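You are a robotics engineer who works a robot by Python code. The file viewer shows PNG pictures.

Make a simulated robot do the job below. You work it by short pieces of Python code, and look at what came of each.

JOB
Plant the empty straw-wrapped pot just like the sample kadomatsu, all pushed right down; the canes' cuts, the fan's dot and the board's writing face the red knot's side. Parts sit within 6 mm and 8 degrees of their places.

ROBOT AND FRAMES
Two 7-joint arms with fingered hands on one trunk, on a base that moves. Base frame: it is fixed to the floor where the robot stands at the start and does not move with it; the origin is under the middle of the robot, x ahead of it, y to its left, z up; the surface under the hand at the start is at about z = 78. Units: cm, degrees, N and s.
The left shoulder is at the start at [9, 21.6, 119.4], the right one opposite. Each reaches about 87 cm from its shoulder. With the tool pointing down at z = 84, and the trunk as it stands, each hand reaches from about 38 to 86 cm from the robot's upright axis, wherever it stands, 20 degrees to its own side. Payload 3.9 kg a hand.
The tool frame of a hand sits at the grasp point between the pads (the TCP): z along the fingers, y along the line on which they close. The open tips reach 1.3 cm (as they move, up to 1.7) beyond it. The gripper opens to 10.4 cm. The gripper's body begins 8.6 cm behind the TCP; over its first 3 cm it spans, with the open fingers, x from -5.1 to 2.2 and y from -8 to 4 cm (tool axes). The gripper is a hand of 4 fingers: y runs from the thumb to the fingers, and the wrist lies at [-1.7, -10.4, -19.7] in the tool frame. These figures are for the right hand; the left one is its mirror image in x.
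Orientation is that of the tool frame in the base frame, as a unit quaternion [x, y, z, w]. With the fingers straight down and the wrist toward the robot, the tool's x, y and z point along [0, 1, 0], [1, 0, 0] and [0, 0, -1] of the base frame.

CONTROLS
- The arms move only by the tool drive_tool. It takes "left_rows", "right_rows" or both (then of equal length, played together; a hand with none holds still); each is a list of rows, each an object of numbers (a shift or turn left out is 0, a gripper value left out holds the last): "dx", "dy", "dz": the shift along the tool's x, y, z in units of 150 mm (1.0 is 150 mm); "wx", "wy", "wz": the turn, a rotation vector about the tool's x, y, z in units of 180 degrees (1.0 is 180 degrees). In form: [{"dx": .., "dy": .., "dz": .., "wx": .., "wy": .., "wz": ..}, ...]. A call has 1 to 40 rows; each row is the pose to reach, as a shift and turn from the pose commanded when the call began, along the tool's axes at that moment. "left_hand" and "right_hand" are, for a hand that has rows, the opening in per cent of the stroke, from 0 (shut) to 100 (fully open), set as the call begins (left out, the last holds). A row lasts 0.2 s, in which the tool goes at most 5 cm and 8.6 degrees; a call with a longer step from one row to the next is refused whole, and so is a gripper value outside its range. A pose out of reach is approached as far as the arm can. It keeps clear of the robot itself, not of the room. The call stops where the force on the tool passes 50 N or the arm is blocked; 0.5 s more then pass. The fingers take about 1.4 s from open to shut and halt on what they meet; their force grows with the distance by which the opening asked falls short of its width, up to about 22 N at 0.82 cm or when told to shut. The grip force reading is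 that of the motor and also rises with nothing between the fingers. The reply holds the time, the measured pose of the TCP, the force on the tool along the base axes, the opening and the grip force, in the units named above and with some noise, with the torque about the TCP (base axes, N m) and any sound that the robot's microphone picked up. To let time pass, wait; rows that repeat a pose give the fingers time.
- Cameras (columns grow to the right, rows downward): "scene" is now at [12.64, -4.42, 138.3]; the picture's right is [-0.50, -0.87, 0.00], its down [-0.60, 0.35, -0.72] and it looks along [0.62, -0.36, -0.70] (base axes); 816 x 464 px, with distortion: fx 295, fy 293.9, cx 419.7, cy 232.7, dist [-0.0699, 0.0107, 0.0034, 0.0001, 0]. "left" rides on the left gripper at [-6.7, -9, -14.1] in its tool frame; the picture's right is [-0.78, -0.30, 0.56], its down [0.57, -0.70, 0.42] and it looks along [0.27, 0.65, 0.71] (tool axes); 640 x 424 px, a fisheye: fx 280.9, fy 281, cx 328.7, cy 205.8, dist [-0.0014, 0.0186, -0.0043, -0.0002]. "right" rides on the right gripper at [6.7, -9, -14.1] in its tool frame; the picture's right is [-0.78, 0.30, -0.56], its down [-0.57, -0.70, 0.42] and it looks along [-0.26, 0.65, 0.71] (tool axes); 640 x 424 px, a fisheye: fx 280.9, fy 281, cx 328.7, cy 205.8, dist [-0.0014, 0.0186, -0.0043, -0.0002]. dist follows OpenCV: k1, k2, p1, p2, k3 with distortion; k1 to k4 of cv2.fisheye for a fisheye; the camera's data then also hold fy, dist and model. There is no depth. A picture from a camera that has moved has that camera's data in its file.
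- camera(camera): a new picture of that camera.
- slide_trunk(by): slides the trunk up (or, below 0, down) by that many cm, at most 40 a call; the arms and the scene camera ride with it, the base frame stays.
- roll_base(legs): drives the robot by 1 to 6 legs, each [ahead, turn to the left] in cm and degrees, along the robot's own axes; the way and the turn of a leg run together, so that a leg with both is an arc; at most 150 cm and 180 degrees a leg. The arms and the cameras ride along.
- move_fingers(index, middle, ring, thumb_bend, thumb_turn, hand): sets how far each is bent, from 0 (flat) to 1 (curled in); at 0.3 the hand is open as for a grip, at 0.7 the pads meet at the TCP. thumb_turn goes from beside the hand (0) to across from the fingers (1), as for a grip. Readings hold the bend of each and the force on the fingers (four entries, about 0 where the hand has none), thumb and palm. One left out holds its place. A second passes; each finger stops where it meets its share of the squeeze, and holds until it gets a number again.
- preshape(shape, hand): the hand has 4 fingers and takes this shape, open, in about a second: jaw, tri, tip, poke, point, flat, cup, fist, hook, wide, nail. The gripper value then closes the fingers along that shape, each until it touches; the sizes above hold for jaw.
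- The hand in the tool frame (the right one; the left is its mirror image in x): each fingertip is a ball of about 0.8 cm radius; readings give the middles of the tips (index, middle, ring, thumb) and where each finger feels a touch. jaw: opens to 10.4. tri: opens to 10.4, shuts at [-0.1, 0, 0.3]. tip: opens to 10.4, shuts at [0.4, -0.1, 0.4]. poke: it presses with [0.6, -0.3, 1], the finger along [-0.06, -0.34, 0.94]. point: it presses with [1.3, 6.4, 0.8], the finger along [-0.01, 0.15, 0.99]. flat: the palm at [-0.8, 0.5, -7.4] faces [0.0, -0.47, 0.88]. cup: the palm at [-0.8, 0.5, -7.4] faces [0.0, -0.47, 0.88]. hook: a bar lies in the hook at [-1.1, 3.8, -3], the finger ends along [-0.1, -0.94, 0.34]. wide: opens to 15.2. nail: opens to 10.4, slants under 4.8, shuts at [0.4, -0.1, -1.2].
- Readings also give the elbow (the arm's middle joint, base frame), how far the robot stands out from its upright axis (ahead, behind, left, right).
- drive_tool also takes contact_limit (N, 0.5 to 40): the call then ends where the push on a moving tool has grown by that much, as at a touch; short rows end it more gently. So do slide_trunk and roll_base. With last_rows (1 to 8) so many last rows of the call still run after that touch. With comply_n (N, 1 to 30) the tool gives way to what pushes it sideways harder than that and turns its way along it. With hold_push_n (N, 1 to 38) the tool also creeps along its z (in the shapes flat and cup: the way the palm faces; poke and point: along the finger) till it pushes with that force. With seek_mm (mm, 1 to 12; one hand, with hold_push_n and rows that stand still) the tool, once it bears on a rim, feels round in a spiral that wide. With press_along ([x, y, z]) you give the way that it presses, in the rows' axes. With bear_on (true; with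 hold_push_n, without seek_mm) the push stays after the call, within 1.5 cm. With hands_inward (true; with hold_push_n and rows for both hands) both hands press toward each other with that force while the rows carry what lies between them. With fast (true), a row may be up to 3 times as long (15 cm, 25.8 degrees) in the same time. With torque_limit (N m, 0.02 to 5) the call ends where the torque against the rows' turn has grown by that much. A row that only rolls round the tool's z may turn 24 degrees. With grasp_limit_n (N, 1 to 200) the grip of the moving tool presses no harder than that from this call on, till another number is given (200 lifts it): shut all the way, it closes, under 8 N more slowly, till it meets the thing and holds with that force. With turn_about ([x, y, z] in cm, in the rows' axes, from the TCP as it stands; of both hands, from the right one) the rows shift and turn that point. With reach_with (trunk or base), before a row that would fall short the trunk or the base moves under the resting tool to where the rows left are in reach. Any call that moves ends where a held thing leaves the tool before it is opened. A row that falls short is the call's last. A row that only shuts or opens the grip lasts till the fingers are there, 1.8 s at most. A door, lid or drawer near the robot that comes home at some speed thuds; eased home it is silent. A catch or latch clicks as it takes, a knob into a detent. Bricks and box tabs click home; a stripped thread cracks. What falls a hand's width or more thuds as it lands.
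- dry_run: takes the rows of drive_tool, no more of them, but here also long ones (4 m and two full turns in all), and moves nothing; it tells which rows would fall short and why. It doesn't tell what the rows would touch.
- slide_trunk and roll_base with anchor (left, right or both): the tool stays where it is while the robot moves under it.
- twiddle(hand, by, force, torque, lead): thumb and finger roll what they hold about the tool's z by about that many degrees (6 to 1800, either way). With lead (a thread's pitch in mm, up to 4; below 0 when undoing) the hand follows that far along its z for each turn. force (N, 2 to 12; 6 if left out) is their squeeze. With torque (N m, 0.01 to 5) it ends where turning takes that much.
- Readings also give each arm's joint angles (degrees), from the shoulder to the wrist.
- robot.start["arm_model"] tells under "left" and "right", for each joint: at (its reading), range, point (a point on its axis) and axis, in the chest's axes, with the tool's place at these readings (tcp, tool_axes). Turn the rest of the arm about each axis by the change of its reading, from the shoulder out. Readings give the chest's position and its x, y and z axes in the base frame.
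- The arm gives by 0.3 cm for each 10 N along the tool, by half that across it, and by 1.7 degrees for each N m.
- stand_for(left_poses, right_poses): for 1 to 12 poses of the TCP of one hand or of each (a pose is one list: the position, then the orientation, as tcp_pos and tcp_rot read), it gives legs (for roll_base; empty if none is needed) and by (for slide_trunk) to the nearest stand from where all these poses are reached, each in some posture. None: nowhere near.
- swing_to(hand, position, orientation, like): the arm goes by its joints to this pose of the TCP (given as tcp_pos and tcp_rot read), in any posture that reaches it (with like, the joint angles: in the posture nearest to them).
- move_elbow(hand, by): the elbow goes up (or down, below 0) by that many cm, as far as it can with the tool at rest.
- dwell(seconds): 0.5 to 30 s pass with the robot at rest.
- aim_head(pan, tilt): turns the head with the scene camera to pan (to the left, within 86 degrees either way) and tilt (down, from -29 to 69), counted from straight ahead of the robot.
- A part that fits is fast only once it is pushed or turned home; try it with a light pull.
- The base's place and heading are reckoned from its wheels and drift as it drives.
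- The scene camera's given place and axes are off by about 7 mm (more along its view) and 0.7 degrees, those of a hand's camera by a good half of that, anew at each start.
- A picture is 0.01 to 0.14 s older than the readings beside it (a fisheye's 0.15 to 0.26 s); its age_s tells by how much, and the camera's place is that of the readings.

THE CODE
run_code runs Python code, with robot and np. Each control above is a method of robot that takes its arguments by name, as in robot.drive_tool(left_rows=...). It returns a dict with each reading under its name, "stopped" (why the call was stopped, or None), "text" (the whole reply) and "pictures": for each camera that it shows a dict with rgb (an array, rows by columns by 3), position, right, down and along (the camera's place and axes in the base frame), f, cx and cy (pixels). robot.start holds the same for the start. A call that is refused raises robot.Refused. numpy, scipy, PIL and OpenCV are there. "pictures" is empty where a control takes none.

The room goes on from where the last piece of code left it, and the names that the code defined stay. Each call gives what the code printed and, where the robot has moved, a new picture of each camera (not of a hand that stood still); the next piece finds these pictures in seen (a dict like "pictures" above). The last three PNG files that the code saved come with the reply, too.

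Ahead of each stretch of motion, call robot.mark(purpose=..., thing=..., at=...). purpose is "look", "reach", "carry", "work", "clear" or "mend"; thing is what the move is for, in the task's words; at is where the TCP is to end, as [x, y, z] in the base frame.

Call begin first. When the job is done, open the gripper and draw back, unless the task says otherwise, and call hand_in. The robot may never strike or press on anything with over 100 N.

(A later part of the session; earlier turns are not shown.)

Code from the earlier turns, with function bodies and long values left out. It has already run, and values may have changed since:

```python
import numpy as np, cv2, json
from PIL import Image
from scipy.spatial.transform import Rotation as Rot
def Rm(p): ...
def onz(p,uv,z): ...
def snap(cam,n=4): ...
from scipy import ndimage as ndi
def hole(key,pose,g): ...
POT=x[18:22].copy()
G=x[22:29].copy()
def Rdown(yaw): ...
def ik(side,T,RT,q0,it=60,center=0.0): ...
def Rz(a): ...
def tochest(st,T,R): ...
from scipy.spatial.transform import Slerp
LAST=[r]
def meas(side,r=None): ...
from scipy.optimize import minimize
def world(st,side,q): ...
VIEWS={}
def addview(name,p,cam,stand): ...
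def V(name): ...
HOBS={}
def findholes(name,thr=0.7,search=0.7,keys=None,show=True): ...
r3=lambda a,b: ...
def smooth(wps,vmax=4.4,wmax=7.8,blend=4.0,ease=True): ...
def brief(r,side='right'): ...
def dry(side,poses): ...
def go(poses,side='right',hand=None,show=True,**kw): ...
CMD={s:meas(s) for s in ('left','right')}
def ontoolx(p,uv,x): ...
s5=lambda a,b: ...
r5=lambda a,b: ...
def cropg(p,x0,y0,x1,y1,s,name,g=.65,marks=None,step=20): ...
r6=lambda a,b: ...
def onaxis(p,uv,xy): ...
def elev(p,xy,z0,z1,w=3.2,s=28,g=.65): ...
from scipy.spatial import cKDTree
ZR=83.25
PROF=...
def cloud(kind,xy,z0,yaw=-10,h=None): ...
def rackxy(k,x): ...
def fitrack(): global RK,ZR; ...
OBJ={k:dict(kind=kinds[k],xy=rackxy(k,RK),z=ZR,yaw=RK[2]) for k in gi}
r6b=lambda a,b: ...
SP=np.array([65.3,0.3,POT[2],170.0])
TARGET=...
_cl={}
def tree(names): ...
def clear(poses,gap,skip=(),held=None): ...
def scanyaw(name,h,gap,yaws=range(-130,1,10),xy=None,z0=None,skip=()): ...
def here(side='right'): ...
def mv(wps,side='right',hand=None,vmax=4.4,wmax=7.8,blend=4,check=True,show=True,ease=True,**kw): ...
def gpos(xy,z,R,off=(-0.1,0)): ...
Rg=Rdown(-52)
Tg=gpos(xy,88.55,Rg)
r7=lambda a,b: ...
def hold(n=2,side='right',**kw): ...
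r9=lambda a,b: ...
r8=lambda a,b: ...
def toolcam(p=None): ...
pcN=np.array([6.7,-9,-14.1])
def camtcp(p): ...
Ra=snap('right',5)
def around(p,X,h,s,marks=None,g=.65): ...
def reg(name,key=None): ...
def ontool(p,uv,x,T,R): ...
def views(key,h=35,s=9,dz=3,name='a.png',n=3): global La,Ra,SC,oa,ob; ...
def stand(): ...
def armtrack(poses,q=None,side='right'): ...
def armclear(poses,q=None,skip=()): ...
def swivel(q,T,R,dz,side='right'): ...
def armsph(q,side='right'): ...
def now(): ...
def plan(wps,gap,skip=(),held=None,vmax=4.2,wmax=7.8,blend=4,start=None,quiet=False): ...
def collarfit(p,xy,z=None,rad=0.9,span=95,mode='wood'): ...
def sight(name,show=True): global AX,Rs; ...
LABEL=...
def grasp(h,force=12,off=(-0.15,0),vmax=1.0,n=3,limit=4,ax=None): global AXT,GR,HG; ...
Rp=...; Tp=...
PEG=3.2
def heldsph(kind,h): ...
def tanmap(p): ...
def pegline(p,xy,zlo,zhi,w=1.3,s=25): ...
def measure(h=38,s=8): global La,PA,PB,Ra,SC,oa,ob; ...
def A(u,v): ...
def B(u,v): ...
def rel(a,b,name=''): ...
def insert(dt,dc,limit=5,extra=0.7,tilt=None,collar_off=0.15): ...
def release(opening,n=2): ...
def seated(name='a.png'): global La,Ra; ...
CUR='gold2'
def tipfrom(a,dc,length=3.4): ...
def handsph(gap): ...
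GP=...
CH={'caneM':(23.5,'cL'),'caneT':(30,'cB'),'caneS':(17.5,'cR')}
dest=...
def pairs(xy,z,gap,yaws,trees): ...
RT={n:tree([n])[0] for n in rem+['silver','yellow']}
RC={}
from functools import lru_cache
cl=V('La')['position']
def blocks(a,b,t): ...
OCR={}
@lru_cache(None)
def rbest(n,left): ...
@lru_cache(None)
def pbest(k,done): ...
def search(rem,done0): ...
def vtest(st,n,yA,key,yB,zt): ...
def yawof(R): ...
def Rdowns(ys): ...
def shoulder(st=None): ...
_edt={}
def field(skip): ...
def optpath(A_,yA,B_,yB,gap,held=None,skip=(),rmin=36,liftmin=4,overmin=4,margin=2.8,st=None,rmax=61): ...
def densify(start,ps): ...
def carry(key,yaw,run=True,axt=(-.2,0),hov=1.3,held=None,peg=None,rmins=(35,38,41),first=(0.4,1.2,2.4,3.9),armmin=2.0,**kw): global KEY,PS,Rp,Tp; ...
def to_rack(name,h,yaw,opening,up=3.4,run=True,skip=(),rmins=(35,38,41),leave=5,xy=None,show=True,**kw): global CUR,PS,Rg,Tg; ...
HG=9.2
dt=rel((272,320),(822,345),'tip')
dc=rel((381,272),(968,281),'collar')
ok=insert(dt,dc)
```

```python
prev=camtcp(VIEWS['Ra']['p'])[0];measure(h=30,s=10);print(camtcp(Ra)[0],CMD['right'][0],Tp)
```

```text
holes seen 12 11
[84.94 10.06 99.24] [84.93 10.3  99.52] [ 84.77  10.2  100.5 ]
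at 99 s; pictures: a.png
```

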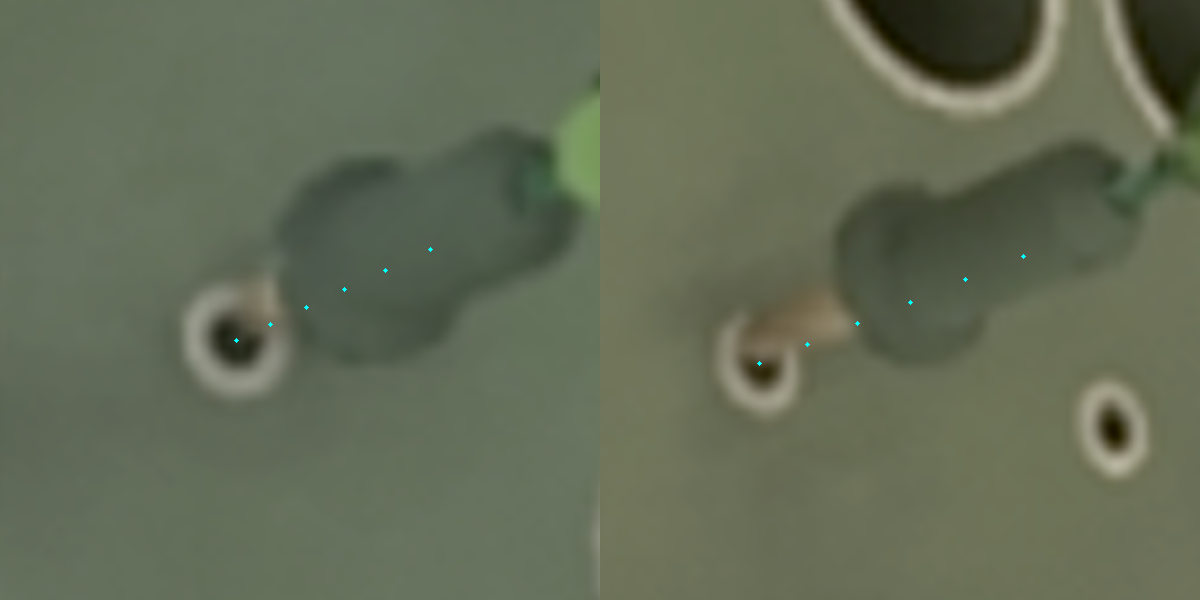

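```python
dt=rel((245,317),(745,342),'tip');dc=rel((371,261),(910,275),'collar')
def retry(dt,dc,limit=5,up=0.25):
    T,R=CMD['right'];d=np.array([dt[0],dt[1],0]);depth=dc[2]-0.15;z0=camtcp(Ra)[0][2]
    robot.mark(purpose='mend',thing='centre the peg of the '+LABEL[CUR]+' and push it down',at=[float(v) for v in T-d-[0,0,depth]])
    ps=[(T+[0,0,up]-d*.3,R),(T+[0,0,up]-d,R),(T+[0,0,up/2]-d,R)]
    zs=list(np.arange(.1,1.0,.2))+list(np.arange(1.2,depth-.3,.45))+list(np.arange(depth-.2,depth+.71,.22))
    r=go(ps+[(T-d-[0,0,z],R) for z in zs],contact_limit=limit,show=False)
    p=robot.camera(camera='right')['pictures']['right'];went=z0-camtcp(p)[0][2]
    print('stopped' if r['stopped'] else 'ran out',brief(r).split('pos=')[1],'| went',round(went,2),'of',round(depth,2))
    return abs(went-depth)<0.3 and r['stopped'] is not None
ok=retry((dt+dc)/2,dc)
if ok: release(34);seated()
else: measure(h=30,s=10)
```

```text
tip [0.21 0.2  0.02] [0.04, 0.04]
collar [0.22 0.17 3.29] [0.0, 0.0]
stopped [84.82, 10.04, 96.27] F=[-0.1, 0.3, 1.7] M=[0.0, 0.01, 0.01] gap=1.86 ff=[4.8, 6.5, 0.0, 0.1, 10.2, 0.0] | went 3.07 of 3.14
open 3.55 [-0.5, -0.3, -0.3]
at 104 s; pictures: scene, right, a.png
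```

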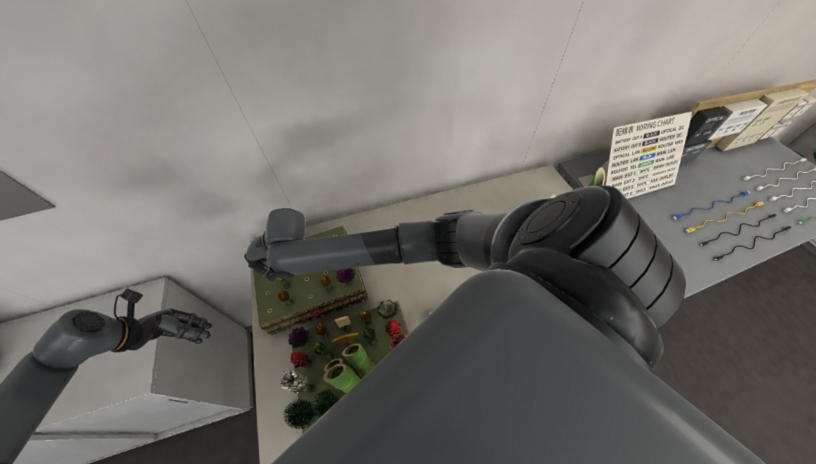

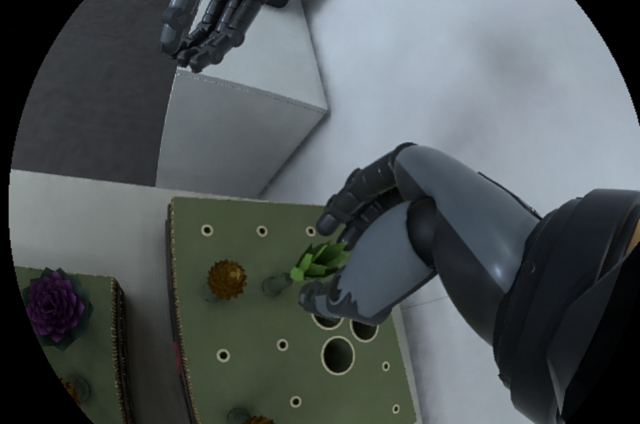

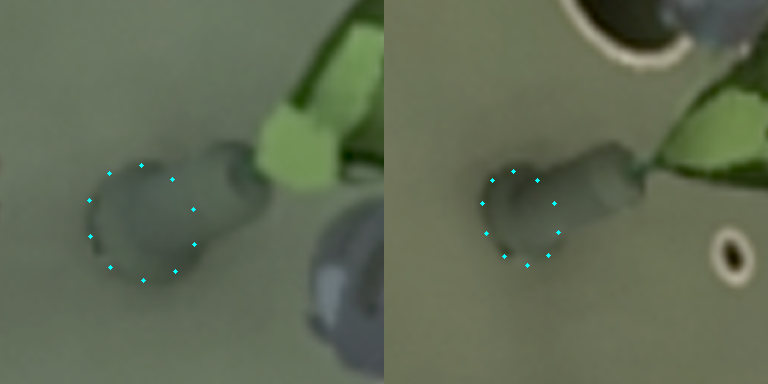

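```python
def track():
    """the held part's tip and collar now, from the right camera's place against the pot's holes"""
    global Ra,PA
    Ra=snap('right',3);addview('Ra',Ra,'right',1);findholes('Ra',show=False);PA=reg('Ra',KEY);X=hole(KEY,POT,G)
    return [PA['position']+Rm(PA)@c-X for c in INCAM]
def insert(dt,dc,limit=5,tilt=None,collar_off=0.15,gapz=0.4,extra=0.7):
    global INCAM
    T,R=CMD['right'];X=hole(KEY,POT,G);INCAM=[Rm(PA).T@(X+d-PA['position']) for d in (dt,dc)]
    robot.mark(purpose='work',thing='push the '+LABEL[CUR]+' right down into its hole',at=[float(v) for v in T-[dt[0],dt[1],dc[2]]])
    R2=R;T1=T
    if tilt is not None:
        Q=Rot.from_rotvec(tilt).as_matrix();tip=X+dt;T1=tip+Q@(T-tip);R2=Q@R
    T1=T1-[dt[0],dt[1],0];d0=max(0,dt[2]-gapz);n=max(2,int(np.ceil(np.linalg.norm(T1-T)/0.5)));sl=Slerp([0,1],Rot.from_matrix([R,R2]))
    ps=[(T+(T1-T)*i/n-[0,0,d0*.55*i/n],sl(i/n).as_matrix()) for i in range(1,n+1)]+[(T1-[0,0,d0*.85],R2),(T1-[0,0,d0],R2)]
    go(ps,show=False);dt,dc=track();print('second look: tip',dt,'collar',dc,len(HOBS['Ra']))
    return push(dt,dc,limit,collar_off,extra)
def push(dt,dc,limit=5,collar_off=0.15,extra=0.7):
    T,R=CMD['right'];d=np.array([dt[0],dt[1],0])*(np.hypot(*dt[:2])>0.05);depth=dc[2]-collar_off;z0=camtcp(Ra)[0][2]
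    ps=[(T-d*.7-[0,0,.05],R),(T-d-[0,0,.15],R)]
    zs=list(np.arange(.35,1.2,.22))+list(np.arange(1.45,depth-.3,.45))+list(np.arange(depth-.2,depth+extra+.01,.22))
    r=go(ps+[(T-d-[0,0,z],R) for z in zs],contact_limit=limit,show=False)
    dt,dc=track();print('stopped' if r['stopped'] else 'ran out',brief(r).split('pos=')[1],'| tip',dt,'collar',dc)
    return abs(dc[2]-collar_off)<0.25 and r['stopped'] is not None
def finish(ok,opening):
    if ok: release(opening);seated()
    else: measure(h=30,s=10)
scanyaw('berry1',7.8,4.6,yaws=range(-130,-50,10))
to_rack('berry1',7.8,-85,44,leave=6)
```

```text
-130 (2.26, 'pine1', 0, [0.0, -3.3, -3.7])
-120 (2.83, 'pine1', 0, [0.0, -3.3, -4.2])
-110 (3.06, 'plumR', 0, [1.3, 3.0, -7.4])
-100 (2.6, 'plumR', 4, [1.2, 3.9, -3.4])
-90 (2.15, 'plumR', 4, [1.2, 3.9, -3.4])
-80 (1.86, 'plumR', 4, [1.2, 3.9, -3.4])
-70 (1.25, 'pine1', 0, [1.2, 3.9, -3.4])
-60 (0.58, 'pine1', 0, [1.2, 3.9, -3.4])
[[85.0, 10.0, 102.0, 45.0], [82.0, -14.0, 108.0, 14.0], [77.0, -38.0, 112.0, -18.0], [66.0, -59.0, 115.0, -53.0], [48.0, -56.0, 100.0, -85.0]]
30 rows; every row is in reach | leave (3.78, 'gold2', 0, [0.0, -3.1, 0.2]) | way (1.92, 'plumR', 75, [1.2, 3.9, -3.4]) | grip (1.93, 'plumR', 3, [1.2, 3.9, -3.4]) | arm (13.2, 'scL', 0, [67.0, -8.0, 117.0])
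t=110.6 stop=None pos=[47.89, -55.74, 94.5] F=[0.6, 0.6, 0.4] M=[0.0, -0.01, 0.0] gap=4.5 ff=[0.0, 0.0, 0.0, 0.0, 0.1, 0.0]
collar [ 47.75 -55.61] vs model [0.02 0.03] fit 0.01 cam tcp [ 47.89 -55.76  94.4 ]
at 111 s; pictures: scene, right, a.png
```

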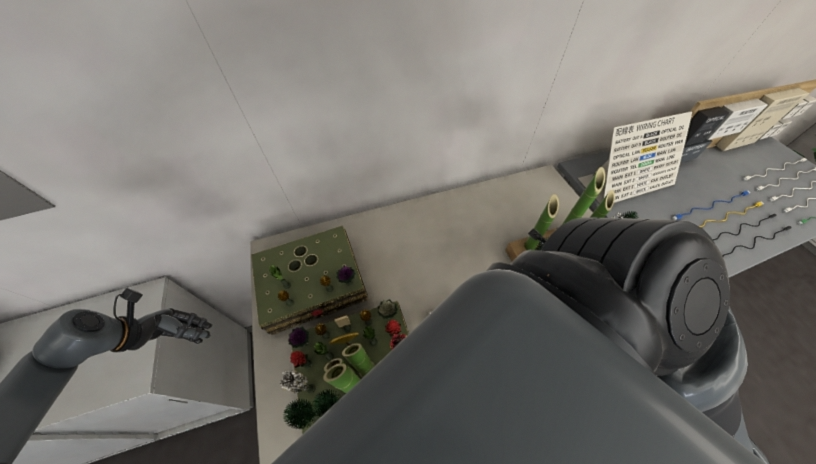

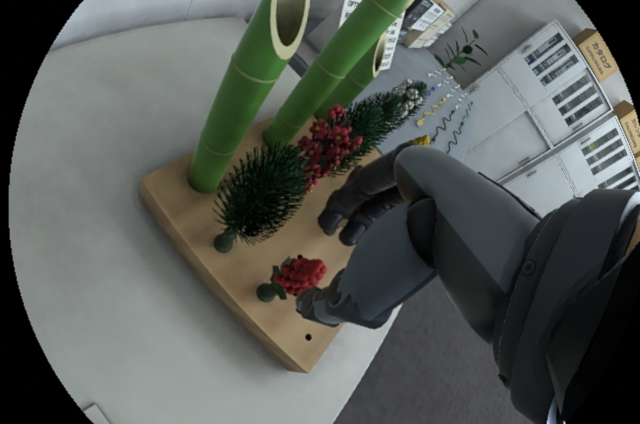

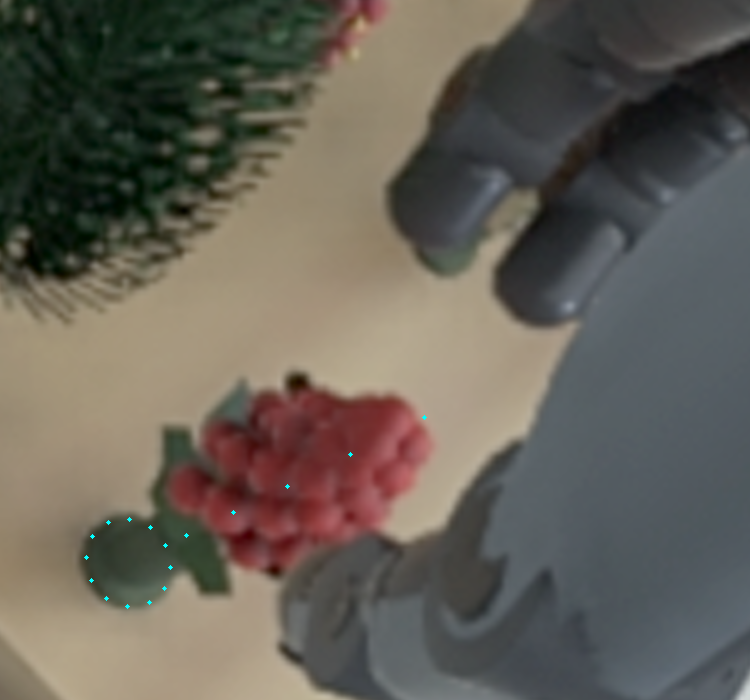

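```python
addview('RsB1',Rs,'right',1)
ok=grasp(7.4,n=4)
```

```text
t=112.6 stop=None pos=[47.76, -55.52, 90.77] F=[0.3, 1.3, 0.4] M=[0.0, 0.0, -0.01] gap=4.5 ff=[0.0, 0.1, 0.0, 0.1, 0.1, 0.0]
t=114.5 stop=None pos=[47.74, -55.55, 90.79] F=[0.4, -0.2, 0.0] M=[-0.05, -0.02, 0.01] gap=2.32 ff=[4.7, 5.4, 0.0, 0.0, 9.3, 0.0] mean [0.03, -0.42, 0.05]
tips [[0.79, 1.83, 0.4], [-1.13, 1.96, 0.44], [-2.94, -0.76, -6.22], [0.02, -2.05, 0.29]] touch [[0.48, 1.39, 0.55], [-0.75, 1.67, 1.09], None, [0.07, -1.49, 0.39]]
at 115 s; pictures: scene, right
```

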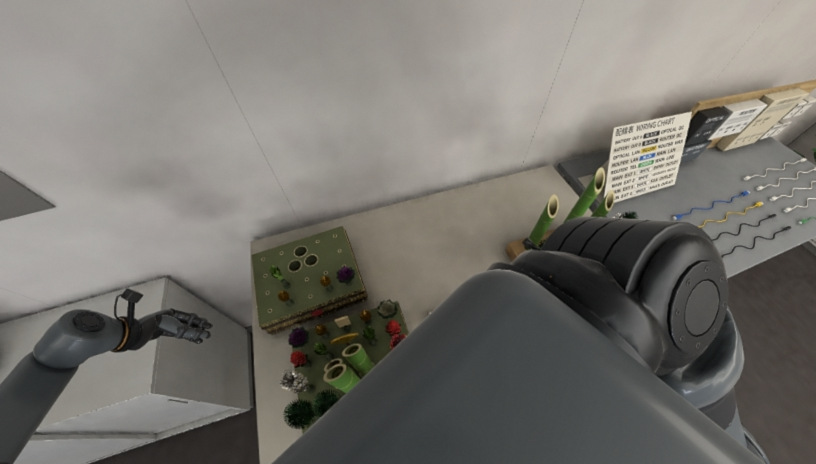

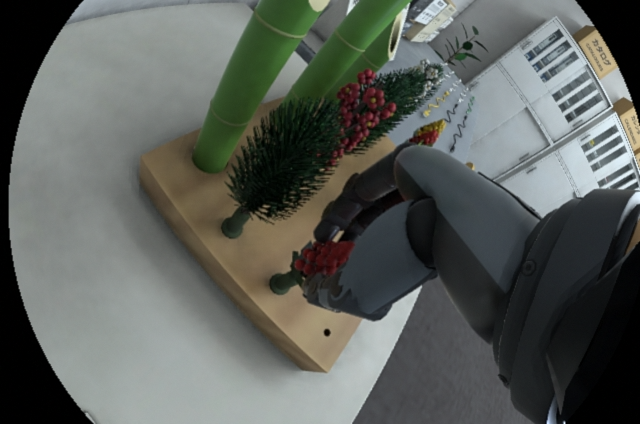

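```python
import inspect
_carry=carry
def optpath2(*a,**k): return _opt(*a,**k)
_opt=optpath
def optpath(A_,yA,B_,yB,gap,held=None,skip=(),**k):
    if held is not None: k['overmin']=max(k.get('overmin',4),5.5)
    return _opt(A_,yA,B_,yB,gap,held,skip,**k)
HG=7.5;PEG=3.25
carry((1,-2),40,hov=1.5)
```

```text
[[48.0, -56.0, 98.0, -85.0], [48.0, -61.0, 111.0, -44.0], [61.0, -53.0, 114.0, -5.0], [74.0, -34.0, 110.0, 22.0], [82.0, -6.0, 105.0, 40.0]]
31 rows; every row is in reach | way (2.34, 'plumR', 0, [1.1, 3.4, -3.4]) | seat (2.15, 'purple', 4, [0.0, -2.6, 0.2]) | arm (14.1, 's(2, 2)', 35, [64.0, -17.0, 115.0])
t=121.2 stop=None pos=[82.55, -6.4, 99.24] F=[0.3, -0.2, 0.1] M=[0.03, 0.01, 0.03] gap=2.21 ff=[4.6, 5.2, 0.0, 0.0, 8.7, 0.1]
tips [[0.89, 1.84, 0.39], [-1.15, 1.88, 0.38], [-3.06, -0.44, -6.57], [0.02, -2.05, 0.29]] elbow [45.16, -31.43, 117.57]
holes seen 11 13
at 121 s; pictures: scene, right, a.png
```

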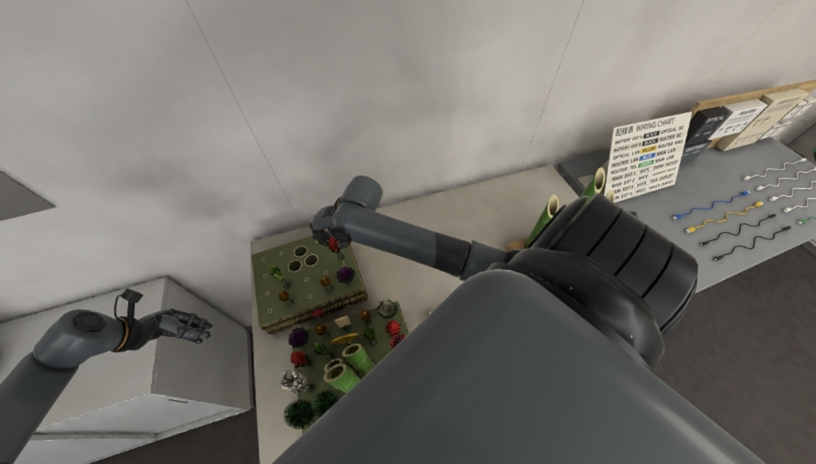

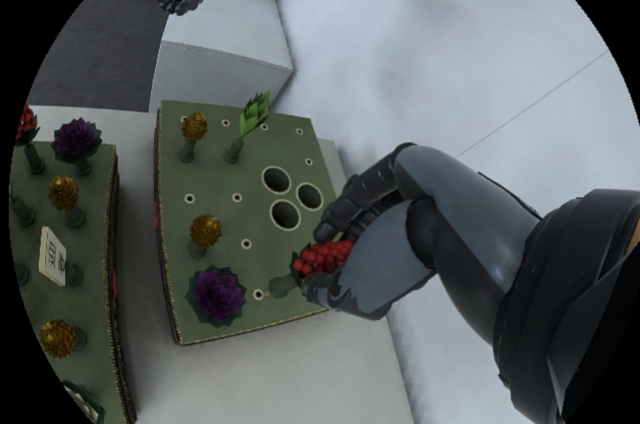

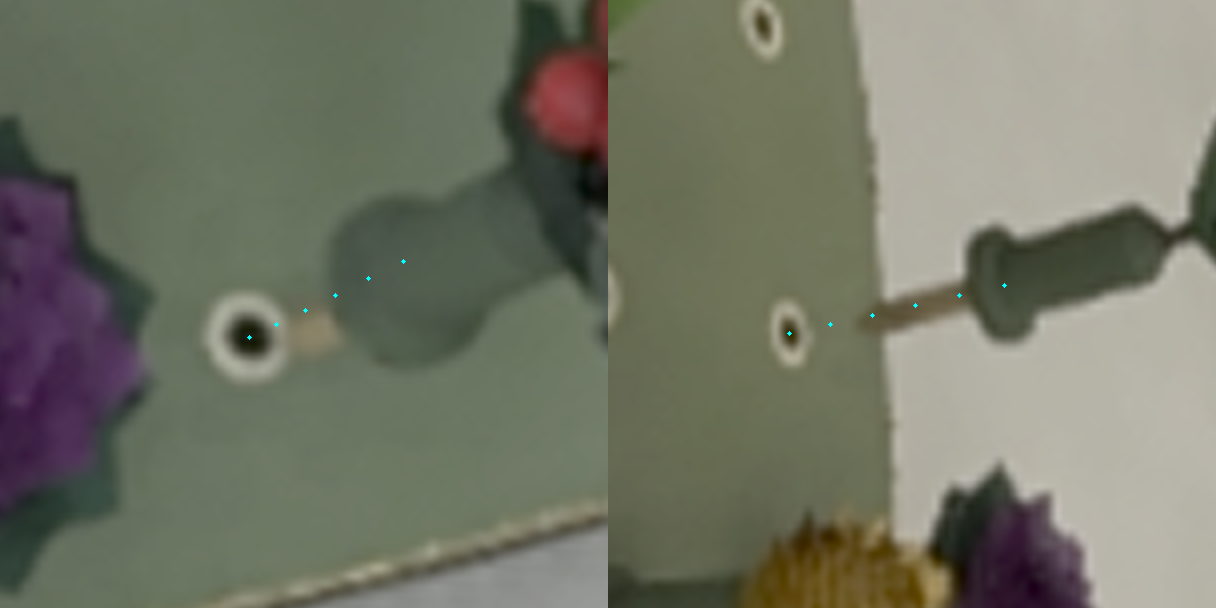

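```python
dt=rel((284,342),(857,323),'tip');dc=rel((407,282),(1002,284),'collar')
finish(insert(dt,dc),44)
print('pine1');scanyaw('pine1',12.5,5.3,yaws=range(-140,1,14))
```

```text
tip [-0.11 -0.27  1.41] [0.06, 0.06]
collar [ 0.04 -0.23  4.81] [0.0, 0.0]
second look: tip [-0.01  0.05  0.31] collar [0.14 0.09 3.71] 11
stopped [82.52, -6.23, 94.62] F=[-0.5, 0.0, 1.0] M=[-0.01, 0.02, 0.03] gap=2.14 ff=[4.4, 5.9, 0.0, 0.1, 10.4, 0.0] | tip [-0.08  0.06 -3.2 ] collar [0.08 0.11 0.2 ]
open 4.55 [0.6, 0.8, -0.4]
pine1
-140 (-0.33, 'plumR', 0, [1.2, 4.0, -3.0])
-126 (-0.82, 'plumR', 1, [1.1, 3.9, -1.7])
-112 (-0.77, 'plumR', 0, [1.2, 4.0, -3.0])
-98 (-0.76, 'plumR', 2, [-1.1, 4.8, -1.6])
-84 (-0.77, 'plumR', 1, [-1.1, 5.1, -2.4])
-70 (-0.81, 'plumR', 0, [-1.1, 5.1, -2.4])
-56 (-0.82, 'plumR', 0, [-3.3, 2.7, -3.5])
-42 (-0.7, 'plumR', 0, [-3.3, 2.7, -3.5])
-28 (-0.25, 'caneM', 1, [-1.1, 5.4, -3.3])
-14 (0.01, 'caneM', 0, [-1.1, 5.4, -3.3])
0 (0.99, 'caneM', 0, [-3.4, 2.8, -5.8])
at 128 s; pictures: scene, right, a.png
```

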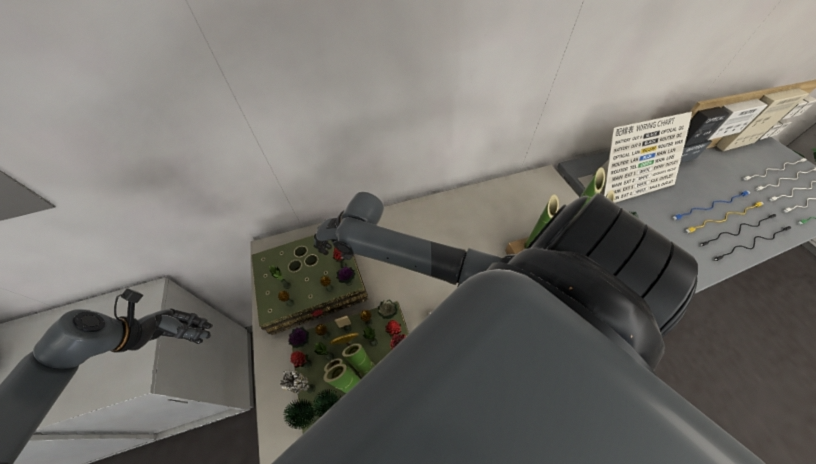

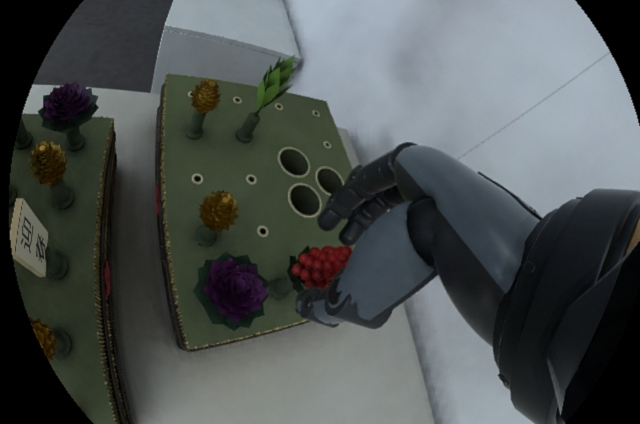

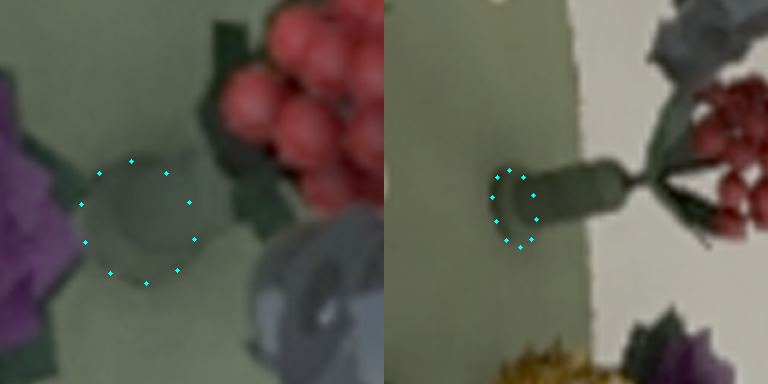

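```python
pS=V('RsS1')
print('cane feet',onz(pS,[[127,266],[183,172]],ZR),onz(V('RsB1'),[[204,181],[279,131]],ZR))
rem=['white','fan','board','sasa2','berry2','pine1','pine2','pine3','pine4','plumR','plumW','caneS','caneM','caneT']
done0=[(0,-2),(0,-1),(0,1),(1,1),(1,-2)]
GP['sasa']=(9.0,3.4);GP['berry']=(7.5,4.4)
CY=range(-60,21,10)
for n in rem:
    kd=OBJ[n]['kind'];h,gp=GP[kd] if kd!='cane' else (OBJ[n]['h']-5.2,4.6)
    ry=[-12] if kd in('fan','board') else range(-120,41,8) if kd!='cane' else [y-3 for y in CY]
    RC[n]=pairs(OBJ[n]['xy'],ZR+h,gp,ry,{m:t for m,t in RT.items() if m!=n})
def hz(n,rack=True):
    kd=OBJ[n]['kind'];return GP[kd][0] if kd!='cane' else (OBJ[n]['h'] if rack else CH[n][0])-5.2
for st in [stand(),stand()[:3]+(20,),(29,-6,13,24),(31,-6,13,26),(31,-7,13,22)]:
    sh=shoulder(st);print(np.round(st,1),sh)
    for n in rem:
        d={y:np.linalg.norm(np.r_[OBJ[n]['xy'],ZR+hz(n)]+Rdown(y)@[-1.7,-10.4,-19.7]-sh) for y in RC[n]}
        ys=[y for y in d if d[y]<62.5];print(' ',n,(min(ys),max(ys)) if ys else round(min(d.values()),1),end=';')
    print()
    for k in [(0,2),(1,2),(2,2),(3,2),(3,1),(3,-1),(3,-2)]:
        d={y:np.linalg.norm(hole(k,POT,G)+[0,0,GP[TARGET[k]][0]]+Rdown(y)@[-1.7,-10.4,-19.7]-sh) for y in range(-20,91,5)}
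        ys=[y for y in d if d[y]<62.5];print(' ',k,(min(ys),max(ys)) if ys else round(min(d.values()),1),end=';')
    print()
scanyaw('pine1',12.5,5.3,yaws=range(0,61,10))
```

```text
cane feet [[ 60.03 -60.77  83.25]
 [ 57.56 -72.46  83.25]] [[ 59.94 -61.11  83.25]
 [ 58.24 -74.92  83.25]]
[25.3 -0.8 13.  26.2] [ 36.74 -21.03 143.48]
  white 63.1;  fan 64.8;  board (-12, -12);  sasa2 (-120, -8);  berry2 (-120, -40);  pine1 (-120, 40);  pine2 (-120, 32);  pine3 (-120, 0);  pine4 (-88, -88);  plumR (-120, 40);  plumW (-120, -32);  caneS 63.9;  caneM (-63, 17);  caneT (-63, 17);
  (0, 2) (-20, 90);  (1, 2) (-20, 75);  (2, 2) (-15, 60);  (3, 2) 64.3;  (3, 1) (-10, 40);  (3, -1) (-20, 70);  (3, -2) (-20, 80);
[25.3 -0.8 13.  20. ] [ 36.74 -21.03 137.28]
  white (-120, -64);  fan (-12, -12);  board (-12, -12);  sasa2 (-120, 16);  berry2 (-120, -24);  pine1 (-120, 40);  pine2 (-120, 40);  pine3 (-120, 16);  pine4 (-120, -56);  plumR (-120, 40);  plumW (-120, -16);  caneS (-63, -53);  caneM (-63, 17);  caneT (-63, 17);
  (0, 2) (-20, 90);  (1, 2) (-20, 90);  (2, 2) (-20, 75);  (3, 2) (10, 30);  (3, 1) (-20, 60);  (3, -1) (-20, 85);  (3, -2) (-20, 90);
[29 -6 13 24] [ 40.42 -26.23 141.28]
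  white (-120, -48);  fan (-12, -12);  board (-12, -12);  sasa2 (-120, 40);  berry2 (-120, -8);  pine1 (-120, 40);  pine2 (-120, 40);  pine3 (-120, 40);  pine4 (-120, -32);  plumR (-120, 40);  plumW (-120, 0);  caneS (-63, -33);  caneM (-63, 17);  caneT (-63, 17);
  (0, 2) (-20, 90);  (1, 2) (-20, 85);  (2, 2) (-15, 75);  (3, 2) 63.2;  (3, 1) (-15, 60);  (3, -1) (-20, 90);  (3, -2) (-20, 90);
[31 -6 13 26] [ 42.42 -26.23 143.28]
  white (-120, -64);  fan (-12, -12);  board (-12, -12);  sasa2 (-120, 24);  berry2 (-120, -16);  pine1 (-120, 40);  pine2 (-120, 40);  pine3 (-120, 32);  pine4 (-120, -40);  plumR (-120, 40);  plumW (-120, 0);  caneS (-63, -33);  caneM (-63, 17);  caneT (-63, 17);
  (0, 2) (-20, 90);  (1, 2) (-20, 90);  (2, 2) (-20, 80);  (3, 2) (25, 30);  (3, 1) (-20, 70);  (3, -1) (-20, 90);  (3, -2) (-20, 90);
[31 -7 13 22] [ 42.42 -27.23 139.28]
  white (-120, -40);  fan (-12, -12);  board (-12, -12);  sasa2 (-120, 40);  berry2 (-120, 0);  pine1 (-120, 40);  pine2 (-120, 40);  pine3 (-120, 40);  pine4 (-120, -24);  plumR (-120, 40);  plumW (-120, 16);  caneS (-63, -13);  caneM (-63, 17);  caneT (-63, 17);
  (0, 2) (-20, 90);  (1, 2) (-20, 90);  (2, 2) (-20, 85);  (3, 2) (5, 50);  (3, 1) (-20, 75);  (3, -1) (-20, 90);  (3, -2) (-20, 90);
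0 (0.99, 'caneM', 0, [-3.4, 2.8, -5.8])
10 (0.7, 'caneM', 0, [-3.4, 2.8, -5.8])
20 (0.69, 'caneM', 0, [-3.5, 2.8, -6.2])
30 (0.95, 'caneM', 0, [-3.5, 2.8, -6.2])
40 (0.57, 'plumR', 0, [0.0, -3.6, -2.8])
50 (0.01, 'plumR', 0, [0.0, -3.6, -2.8])
60 (-0.46, 'plumR', 0, [0.0, -3.6, -2.8])
at 128 s; pictures: none, as the robot has not moved
```

```python
for nm,g0 in (('caneM',[60.1,-61.2]),('caneT',[57.7,-72.8]),('caneS',[55.2,-84.5])):
    for v in ('RsS1','RsB1','R6','R9'):
        c=np.array(g0)
        for it in range(2): c,e=collarfit(V(v),c,z=ZR,rad=1.75,span=70)
        print(nm,v,c,round(e,3),end=' | ')
    print()
p=V('RsS1');a=np.linspace(0,2*np.pi,16,endpoint=False)
def canemarks(xy,zs,rad=1.7): return np.vstack([np.c_[xy[0]+rad*np.cos(a),xy[1]+rad*np.sin(a),np.full(16,z)] for z in zs])
Image.fromarray(np.hstack([elev(V('R6'),[60.1,-61.2],81,108,s=24),elev(V('RsB1'),[60.1,-61.2],81,108,s=24),elev(V('RsS1'),[60.1,-61.2],81,108,s=24),elev(V('RsG2'),OBJ['pine1']['xy'],81,108,s=24),elev(V('RsG2'),OBJ['plumR']['xy'],81,108,s=24),elev(V('RsG2'),OBJ['pine2']['xy'],81,108,s=24),elev(V('RsP'),OBJ['pine1']['xy'],81,108,s=24)])).save('a.png')
```

```text
caneM RsS1 [ 60.16 -61.31] 0.011 | caneM RsB1 [ 60.17 -61.3 ] 0.021 | caneM R6 [ 60.18 -61.42] 0.014 | caneM R9 [ 60.44 -61.16] 0.03 | 
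caneT RsS1 [ 57.79 -72.85] 0.022 | caneT RsB1 [ 57.65 -72.93] 0.051 | caneT R6 [ 57.69 -73.19] 0.03 | caneT R9 [ 57.25 -72.45] 0.038 | 
caneS RsS1 [ 55.3  -84.41] 0.011 | caneS RsB1 [ 54.86 -84.41] 0.03 | caneS R6 [ 54.67 -84.58] 0.041 | caneS R9 [ 55.77 -84.67] 0.042 |
at 128 s; pictures: a.png
```

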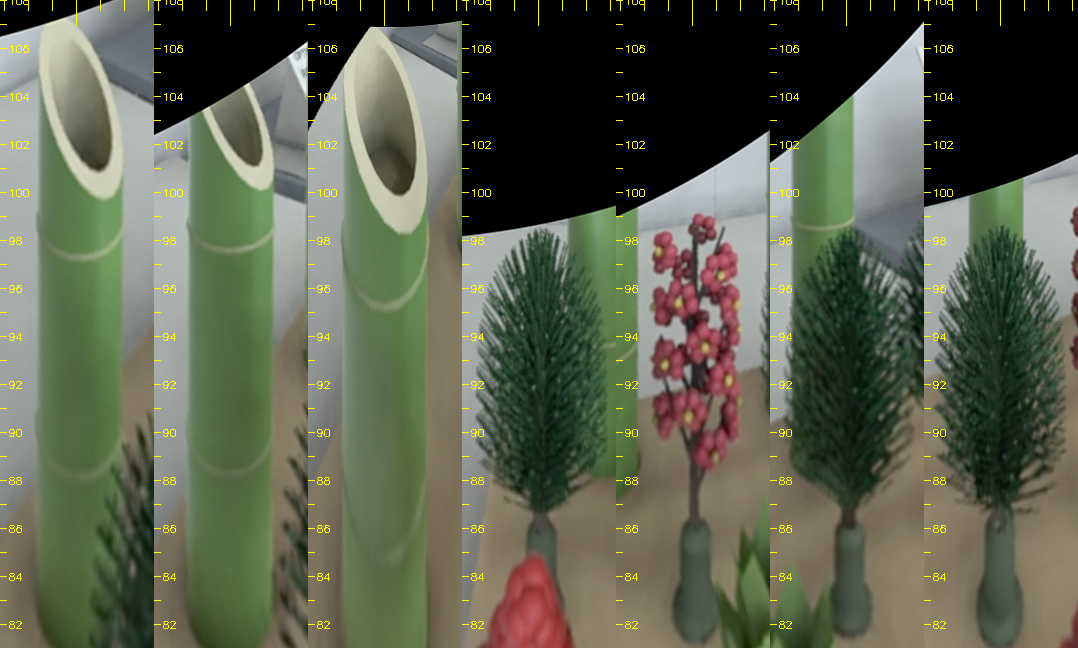

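```python
OBJ['caneM']['xy']=np.array([60.17,-61.33]);OBJ['caneT']['xy']=np.array([57.72,-72.92]);OBJ['caneS']['xy']=np.array([55.25,-84.45])
PROF['pine']=[(0,.9),(1,.6),(3.3,.6),(3.8,1.2),(6,2.3),(8.5,2.6),(11,2.4),(12.5,2.0),(14,1.3),(15.1,.6),(15.2,.1)]
PROF['plum']=[(0,.9),(1,.6),(3.3,.6),(5.5,.3),(6,1.3),(8,1.85),(14.8,1.85),(15.4,1.4),(15.5,.1)];_cl.clear()
scanyaw('pine1',12.5,5.2,yaws=range(-4,41,6))
to_rack('pine1',12.5,26,50,leave=6,up=3.6,run=False)
```

```text
-4 (0.26, 'caneM', 3, [-1.1, 5.4, -3.3])
2 (0.5, 'caneM', 0, [-3.4, 2.8, -5.8])
8 (0.29, 'caneM', 0, [-3.4, 2.8, -5.8])
14 (0.18, 'caneM', 0, [-3.4, 2.8, -5.8])
20 (0.22, 'caneM', 0, [-3.5, 2.8, -6.2])
26 (0.34, 'caneM', 0, [-3.5, 2.8, -6.2])
32 (0.54, 'caneM', 0, [-3.5, 2.8, -6.2])
38 (0.86, 'caneM', 0, [-3.5, 2.8, -6.6])
[[83.0, -6.0, 101.0, 40.0], [76.0, -18.0, 104.0, 37.0], [68.0, -32.0, 105.0, 34.0], [61.0, -45.0, 105.0, 30.0], [54.0, -57.0, 102.0, 26.0]]
20 rows; every row is in reach | leave (2.36, 'purple', 0, [0.0, -3.4, 0.2]) | way (1.01, 'caneM', 47, [-3.3, 2.7, -3.5]) | grip (0.43, 'caneM', 0, [-3.5, 2.8, -6.2]) | arm (11.2, 'caneT', 20, [45.0, -63.0, 115.0])
at 128 s; pictures: scene
```

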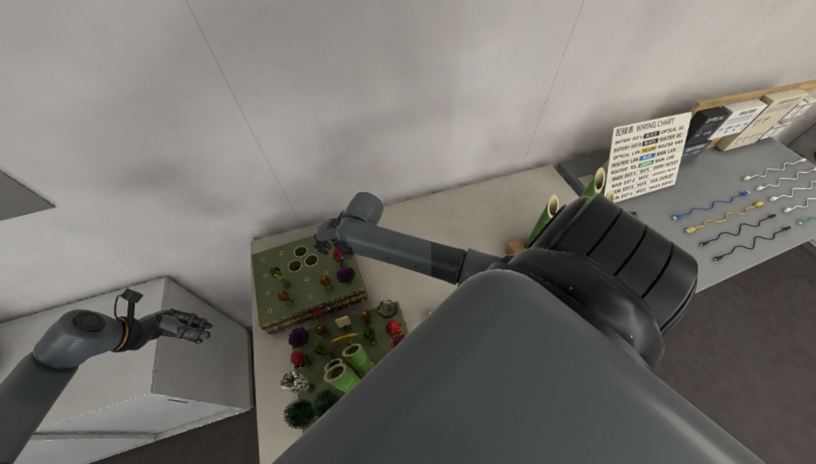

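```python
STB=(31,-7,13,22);sh=shoulder(STB)
GP['pine']=(12.5,5.2);GP['plum']=(13.0,4.8)
RT={n:tree([n])[0] for n in rem+['silver','yellow']}
PT={k:cKDTree(cloud(kd,hole(k,POT,G)[:2],POT[2],POT[3],{'cB':30,'cL':23.5,'cR':17.5}.get(k))) for k,kd in TARGET.items()}
OBJ['caneM']['h']=23;OBJ['caneT']['h']=29.5;OBJ['caneS']['h']=17
def wd(X,y): return np.linalg.norm(np.array(X)+Rdown(y)@[-1.7,-10.4,-19.7]-sh)
RC={};PC={}
for n in rem:
    kd=OBJ[n]['kind'];h=hz(n);gp=GP[kd][1] if kd!='cane' else 4.6;X=np.r_[OBJ[n]['xy'],ZR+h]
    ry=[-12] if kd in('fan','board') else range(-120,61,8) if kd!='cane' else {'caneS':[-28],'caneM':[10],'caneT':[-12]}[n]
    ry=[y for y in ry if wd(X,y)<62.5 and wd(X+[0,0,8],y)>35.5] or list(ry)
    RC[n]=pairs(OBJ[n]['xy'],ZR+h,gp,ry,{m:t for m,t in RT.items() if m!=n})
    for k in dest[n]:
        if k not in PC and k not in done0:
            X=hole(k,POT,G)+[0,0,hz(n,False)]
            py=[ry[0]+3] if kd in('fan','board','cane') else [y for y in range(0,91,10) if wd(X,y)<62.3 and (y>=30 or k[1]<0 or k[0]>1)]
            PC[k]=pairs(hole(k,POT,G),X[2],gp,py,{m:t for m,t in PT.items() if m!=k})
OCC={k:{m for m,t in PT.items() if m!=k and blocks(hole(k,POT,G)+[0,0,1.4],cl,t)} for k in PC}
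for k in PC:
    kd=TARGET[k];h=GP[kd][0] if kd!='cane' else {'cB':30,'cL':23.5,'cR':17.5}[k]-5.2
    for y in PC[k]:
        X=hole(k,POT,G);cr=X+[0,0,h+4.4]+Rdown(y)@pcN
        OCR[k,y]={m for m,t in PT.items() if m!=k and (blocks(X+[0,0,1.2],cr,t) or blocks(X,cr,t))}
@lru_cache(None)
def rbest(n,left): return max((min([2.2]+[v[m] for m in list(left)+['silver','yellow'] if m!=n]),-abs(y+30),y) for y,v in RC[n].items())[::2]
@lru_cache(None)
def pbest(k,done):
    return min((np.exp(-2.5*min([2.2]+[v[m] for m in done]))+(0.15 if OCR[k,y]&done else 0)+(0.05 if OCC[k]&done else 0),abs(y-30),y,min([2.2]+[v[m] for m in done]),bool(OCR[k,y]&done),bool(OCC[k]&done)) for y,v in PC[k].items())
search(rem,done0)
```

```text
0.6836945267687913
('pine4', 2.2, -32, (3, 2), 2.2, 30, '', '')
('plumW', 1.5, -56, (2, -2), 2.2, 30, '', '')
('pine3', 2.1, -40, (3, 1), 2.2, 0, '', '')
('sasa2', 2.2, -24, (1, -1), 2.0, 40, '', '')
('pine2', 0.8, -64, (3, -2), 2.2, 60, '', '')
('board', 2.2, -12, (0, 0), 1.9, -9, '', 'L hidden')
('fan', 2.1, -12, (1, 0), 2.2, -9, '', '')
('white', 2.2, -80, (0, 2), 2.2, 30, '', '')
('berry2', 2.2, 0, (1, 2), 1.9, 30, '', '')
('plumR', 1.2, -24, (2, 2), 2.2, 80, '', '')
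('caneS', 2.2, -28, 'cR', 1.8, -25, '', 'L hidden')
('pine1', 1.8, 56, (3, -1), 1.8, 20, '', '')
('caneM', 2.2, 10, 'cL', 2.2, 13, '', '')
('caneT', 2.2, -12, 'cB', 1.2, -9, 'R hidden', 'L hidden')
at 128 s; pictures: none, as the robot has not moved
```

```python
s0=stand();legs=[[0,-45],[8.5,0],[0,42]]
def basepath(s0,legs):
    x,y,h,z=s0;out=[]
    for a,t in legs:
        n=int(max(abs(a)/1,abs(t)/3))+1
        for i in range(n):
            h+=t/n/2;x+=a/n*np.cos(np.radians(h));y+=a/n*np.sin(np.radians(h));h+=t/n/2;out.append((x,y,h,z))
    return out
BP=basepath(s0,legs);print(np.round(BP[-1],1),shoulder(BP[-1]))
Tr,Rr_=np.array([84,-26,116.]),Rdown(12)
T,R=now();f=[(T+[0,0,z],R) for z in (0.6,1.8)];CMD['right']=(T,R)
ps=f+smooth([f[-1],(T+[0,0,9],R),(Tr,Rr_)]);print(len(ps),dry('right',ps),clear(densify((T,R),ps),4.6,('berry1',)))
for side,(Tt,Rt),q in (('left',meas('left'),LAST[0]['left_joint angles']),('right',(Tr,Rr_),armtrack(ps)[-1][0])):
    worst=[]
    for st in BP:
        t,r_=tochest(st,Tt,Rt);q,e,mg=ik(side,t,r_,q,center=0.05,it=30);el=world(st,side,q)[2][3];worst.append((round(e,2),round(mg),el.round().tolist()))
    print(side,worst[::6],worst[-1],q.round())
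```

```text
[32.5 -5.3 10.  26.2] [ 42.88 -26.1  143.48]
11 every row is in reach (2.41, 'purple', 0, [0.0, -3.1, 0.2])
left [(np.float64(0.0), 12, [45.0, 43.0, 130.0]), (np.float64(0.0), 13, [46.0, 45.0, 133.0]), (np.float64(0.0), 8, [48.0, 44.0, 135.0]), (np.float64(0.0), 4, [46.0, 40.0, 132.0]), (np.float64(0.74), 1, [45.0, 36.0, 130.0]), (np.float64(0.0), 7, [44.0, 39.0, 129.0]), (np.float64(0.0), 11, [44.0, 41.0, 128.0])] (np.float64(0.0), 11, [43.0, 41.0, 127.0]) [  21.   53.  -36.   68.  -94.   61. -161.]
right [(np.float64(0.0), 23, [43.0, -39.0, 121.0]), (np.float64(0.0), 35, [43.0, -41.0, 124.0]), (np.float64(0.0), 45, [42.0, -41.0, 127.0]), (np.float64(0.0), 44, [42.0, -42.0, 129.0]), (np.float64(0.0), 40, [44.0, -47.0, 129.0]), (np.float64(0.0), 24, [47.0, -52.0, 131.0]), (np.float64(0.0), 11, [49.0, -54.0, 137.0])] (np.float64(0.0), 6, [50.0, -54.0, 144.0]) [ -3.  94. -21. 138.  38. -49.  66.]
at 128 s; pictures: scene
```

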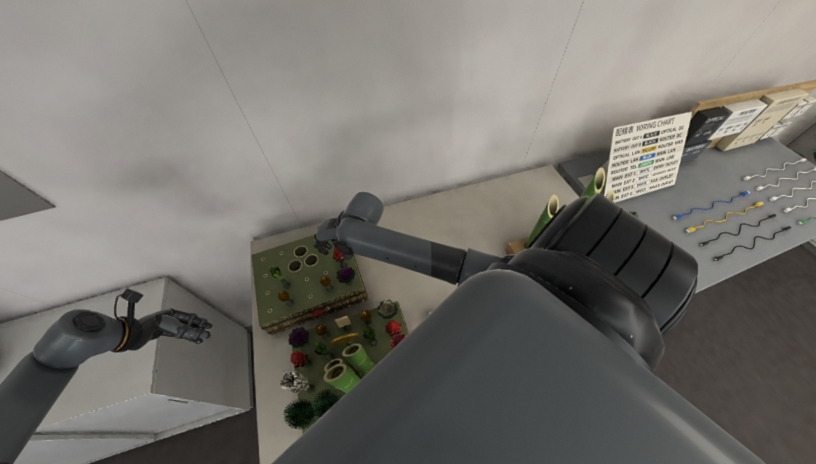

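```python
legs=[[0,-37],[8.5,0],[0,34]];BP=basepath(s0,legs);print(np.round(BP[-1],1),shoulder(BP[-1]))
Tr,Rr_=np.array([88,-30,111.]),Rdown(2)
ps=f+smooth([f[-1],(T+[0,0,9],R),(Tr,Rr_)]);d=dry('right',ps);c=clear(densify((T,R),ps),4.6,('berry1',));print(len(ps),d,c)
good=True
for side,(Tt,Rt),q in (('left',meas('left'),LAST[0]['left_joint angles']),('right',(Tr,Rr_),armtrack(ps)[-1][0])):
    es=[];ms=[]
    for st in BP:
        t,r_=tochest(st,Tt,Rt);q,e,mg=ik(side,t,r_,q,center=0.01,it=25);es.append(e);ms.append(mg)
    print(side,round(max(es),2),round(min(ms),1),q.round());good&=max(es)<0.3
if good and 'every' in d:
    robot.mark(purpose='reach',thing='far pine in the rack (the base shifts nearer)',at=[47.8,-86.4,95.7])
    go(ps)
    r=robot.roll_base(legs=legs,anchor='both');LAST[0]=r
    print(r['stopped'],r['robot x, y, heading'],r['chest position']);print(brief(r));print(brief(r,'left'),r['left_joint angles'],r['right_joint angles'],r['right_elbow'])
```

```text
[33.1 -4.3 10.  26.2] [ 43.44 -25.06 143.48]
12 every row is in reach (2.41, 'purple', 0, [0.0, -3.1, 0.2])
left 0.08 1.0 [  20.   54.  -36.   71.  -95.   61. -159.]
right 0.0 19.2 [ -8.  38.  -3. 125.  22. -75.  29.]
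t=130.7 stop=None pos=[88.09, -29.97, 111.1] F=[-0.1, -0.6, 0.3] M=[0.02, -0.05, -0.03] gap=4.55 ff=[0.1, 0.1, 0.0, 0.0, 0.1, 0.1]
None [32.91, -4.34, 9.7] [32.95, -4.18, 143.46]
t=143.9 stop=None pos=[87.89, -30.31, 111.14] F=[0.5, -0.5, 0.0] M=[0.0, -0.02, 0.01] gap=4.55 ff=[0.0, 0.0, 0.1, 0.0, 0.1, 0.0]
t=143.9 stop=None pos=[77.56, 28.42, 96.55] F=[0.5, 1.0, -0.4] M=[-0.02, -0.02, 0.01] gap=1.57 ff=[0.0, 0.1, 0.0, 0.0, 0.0, 0.1] [21.9, 54.8, -39.4, 70.4, -93.4, 59.6, -159.0] [-7.3, 31.2, -0.4, 124.6, 18.9, -78.0, 23.2] [45.52, -39.73, 118.53]
at 144 s; pictures: scene, right, left
```

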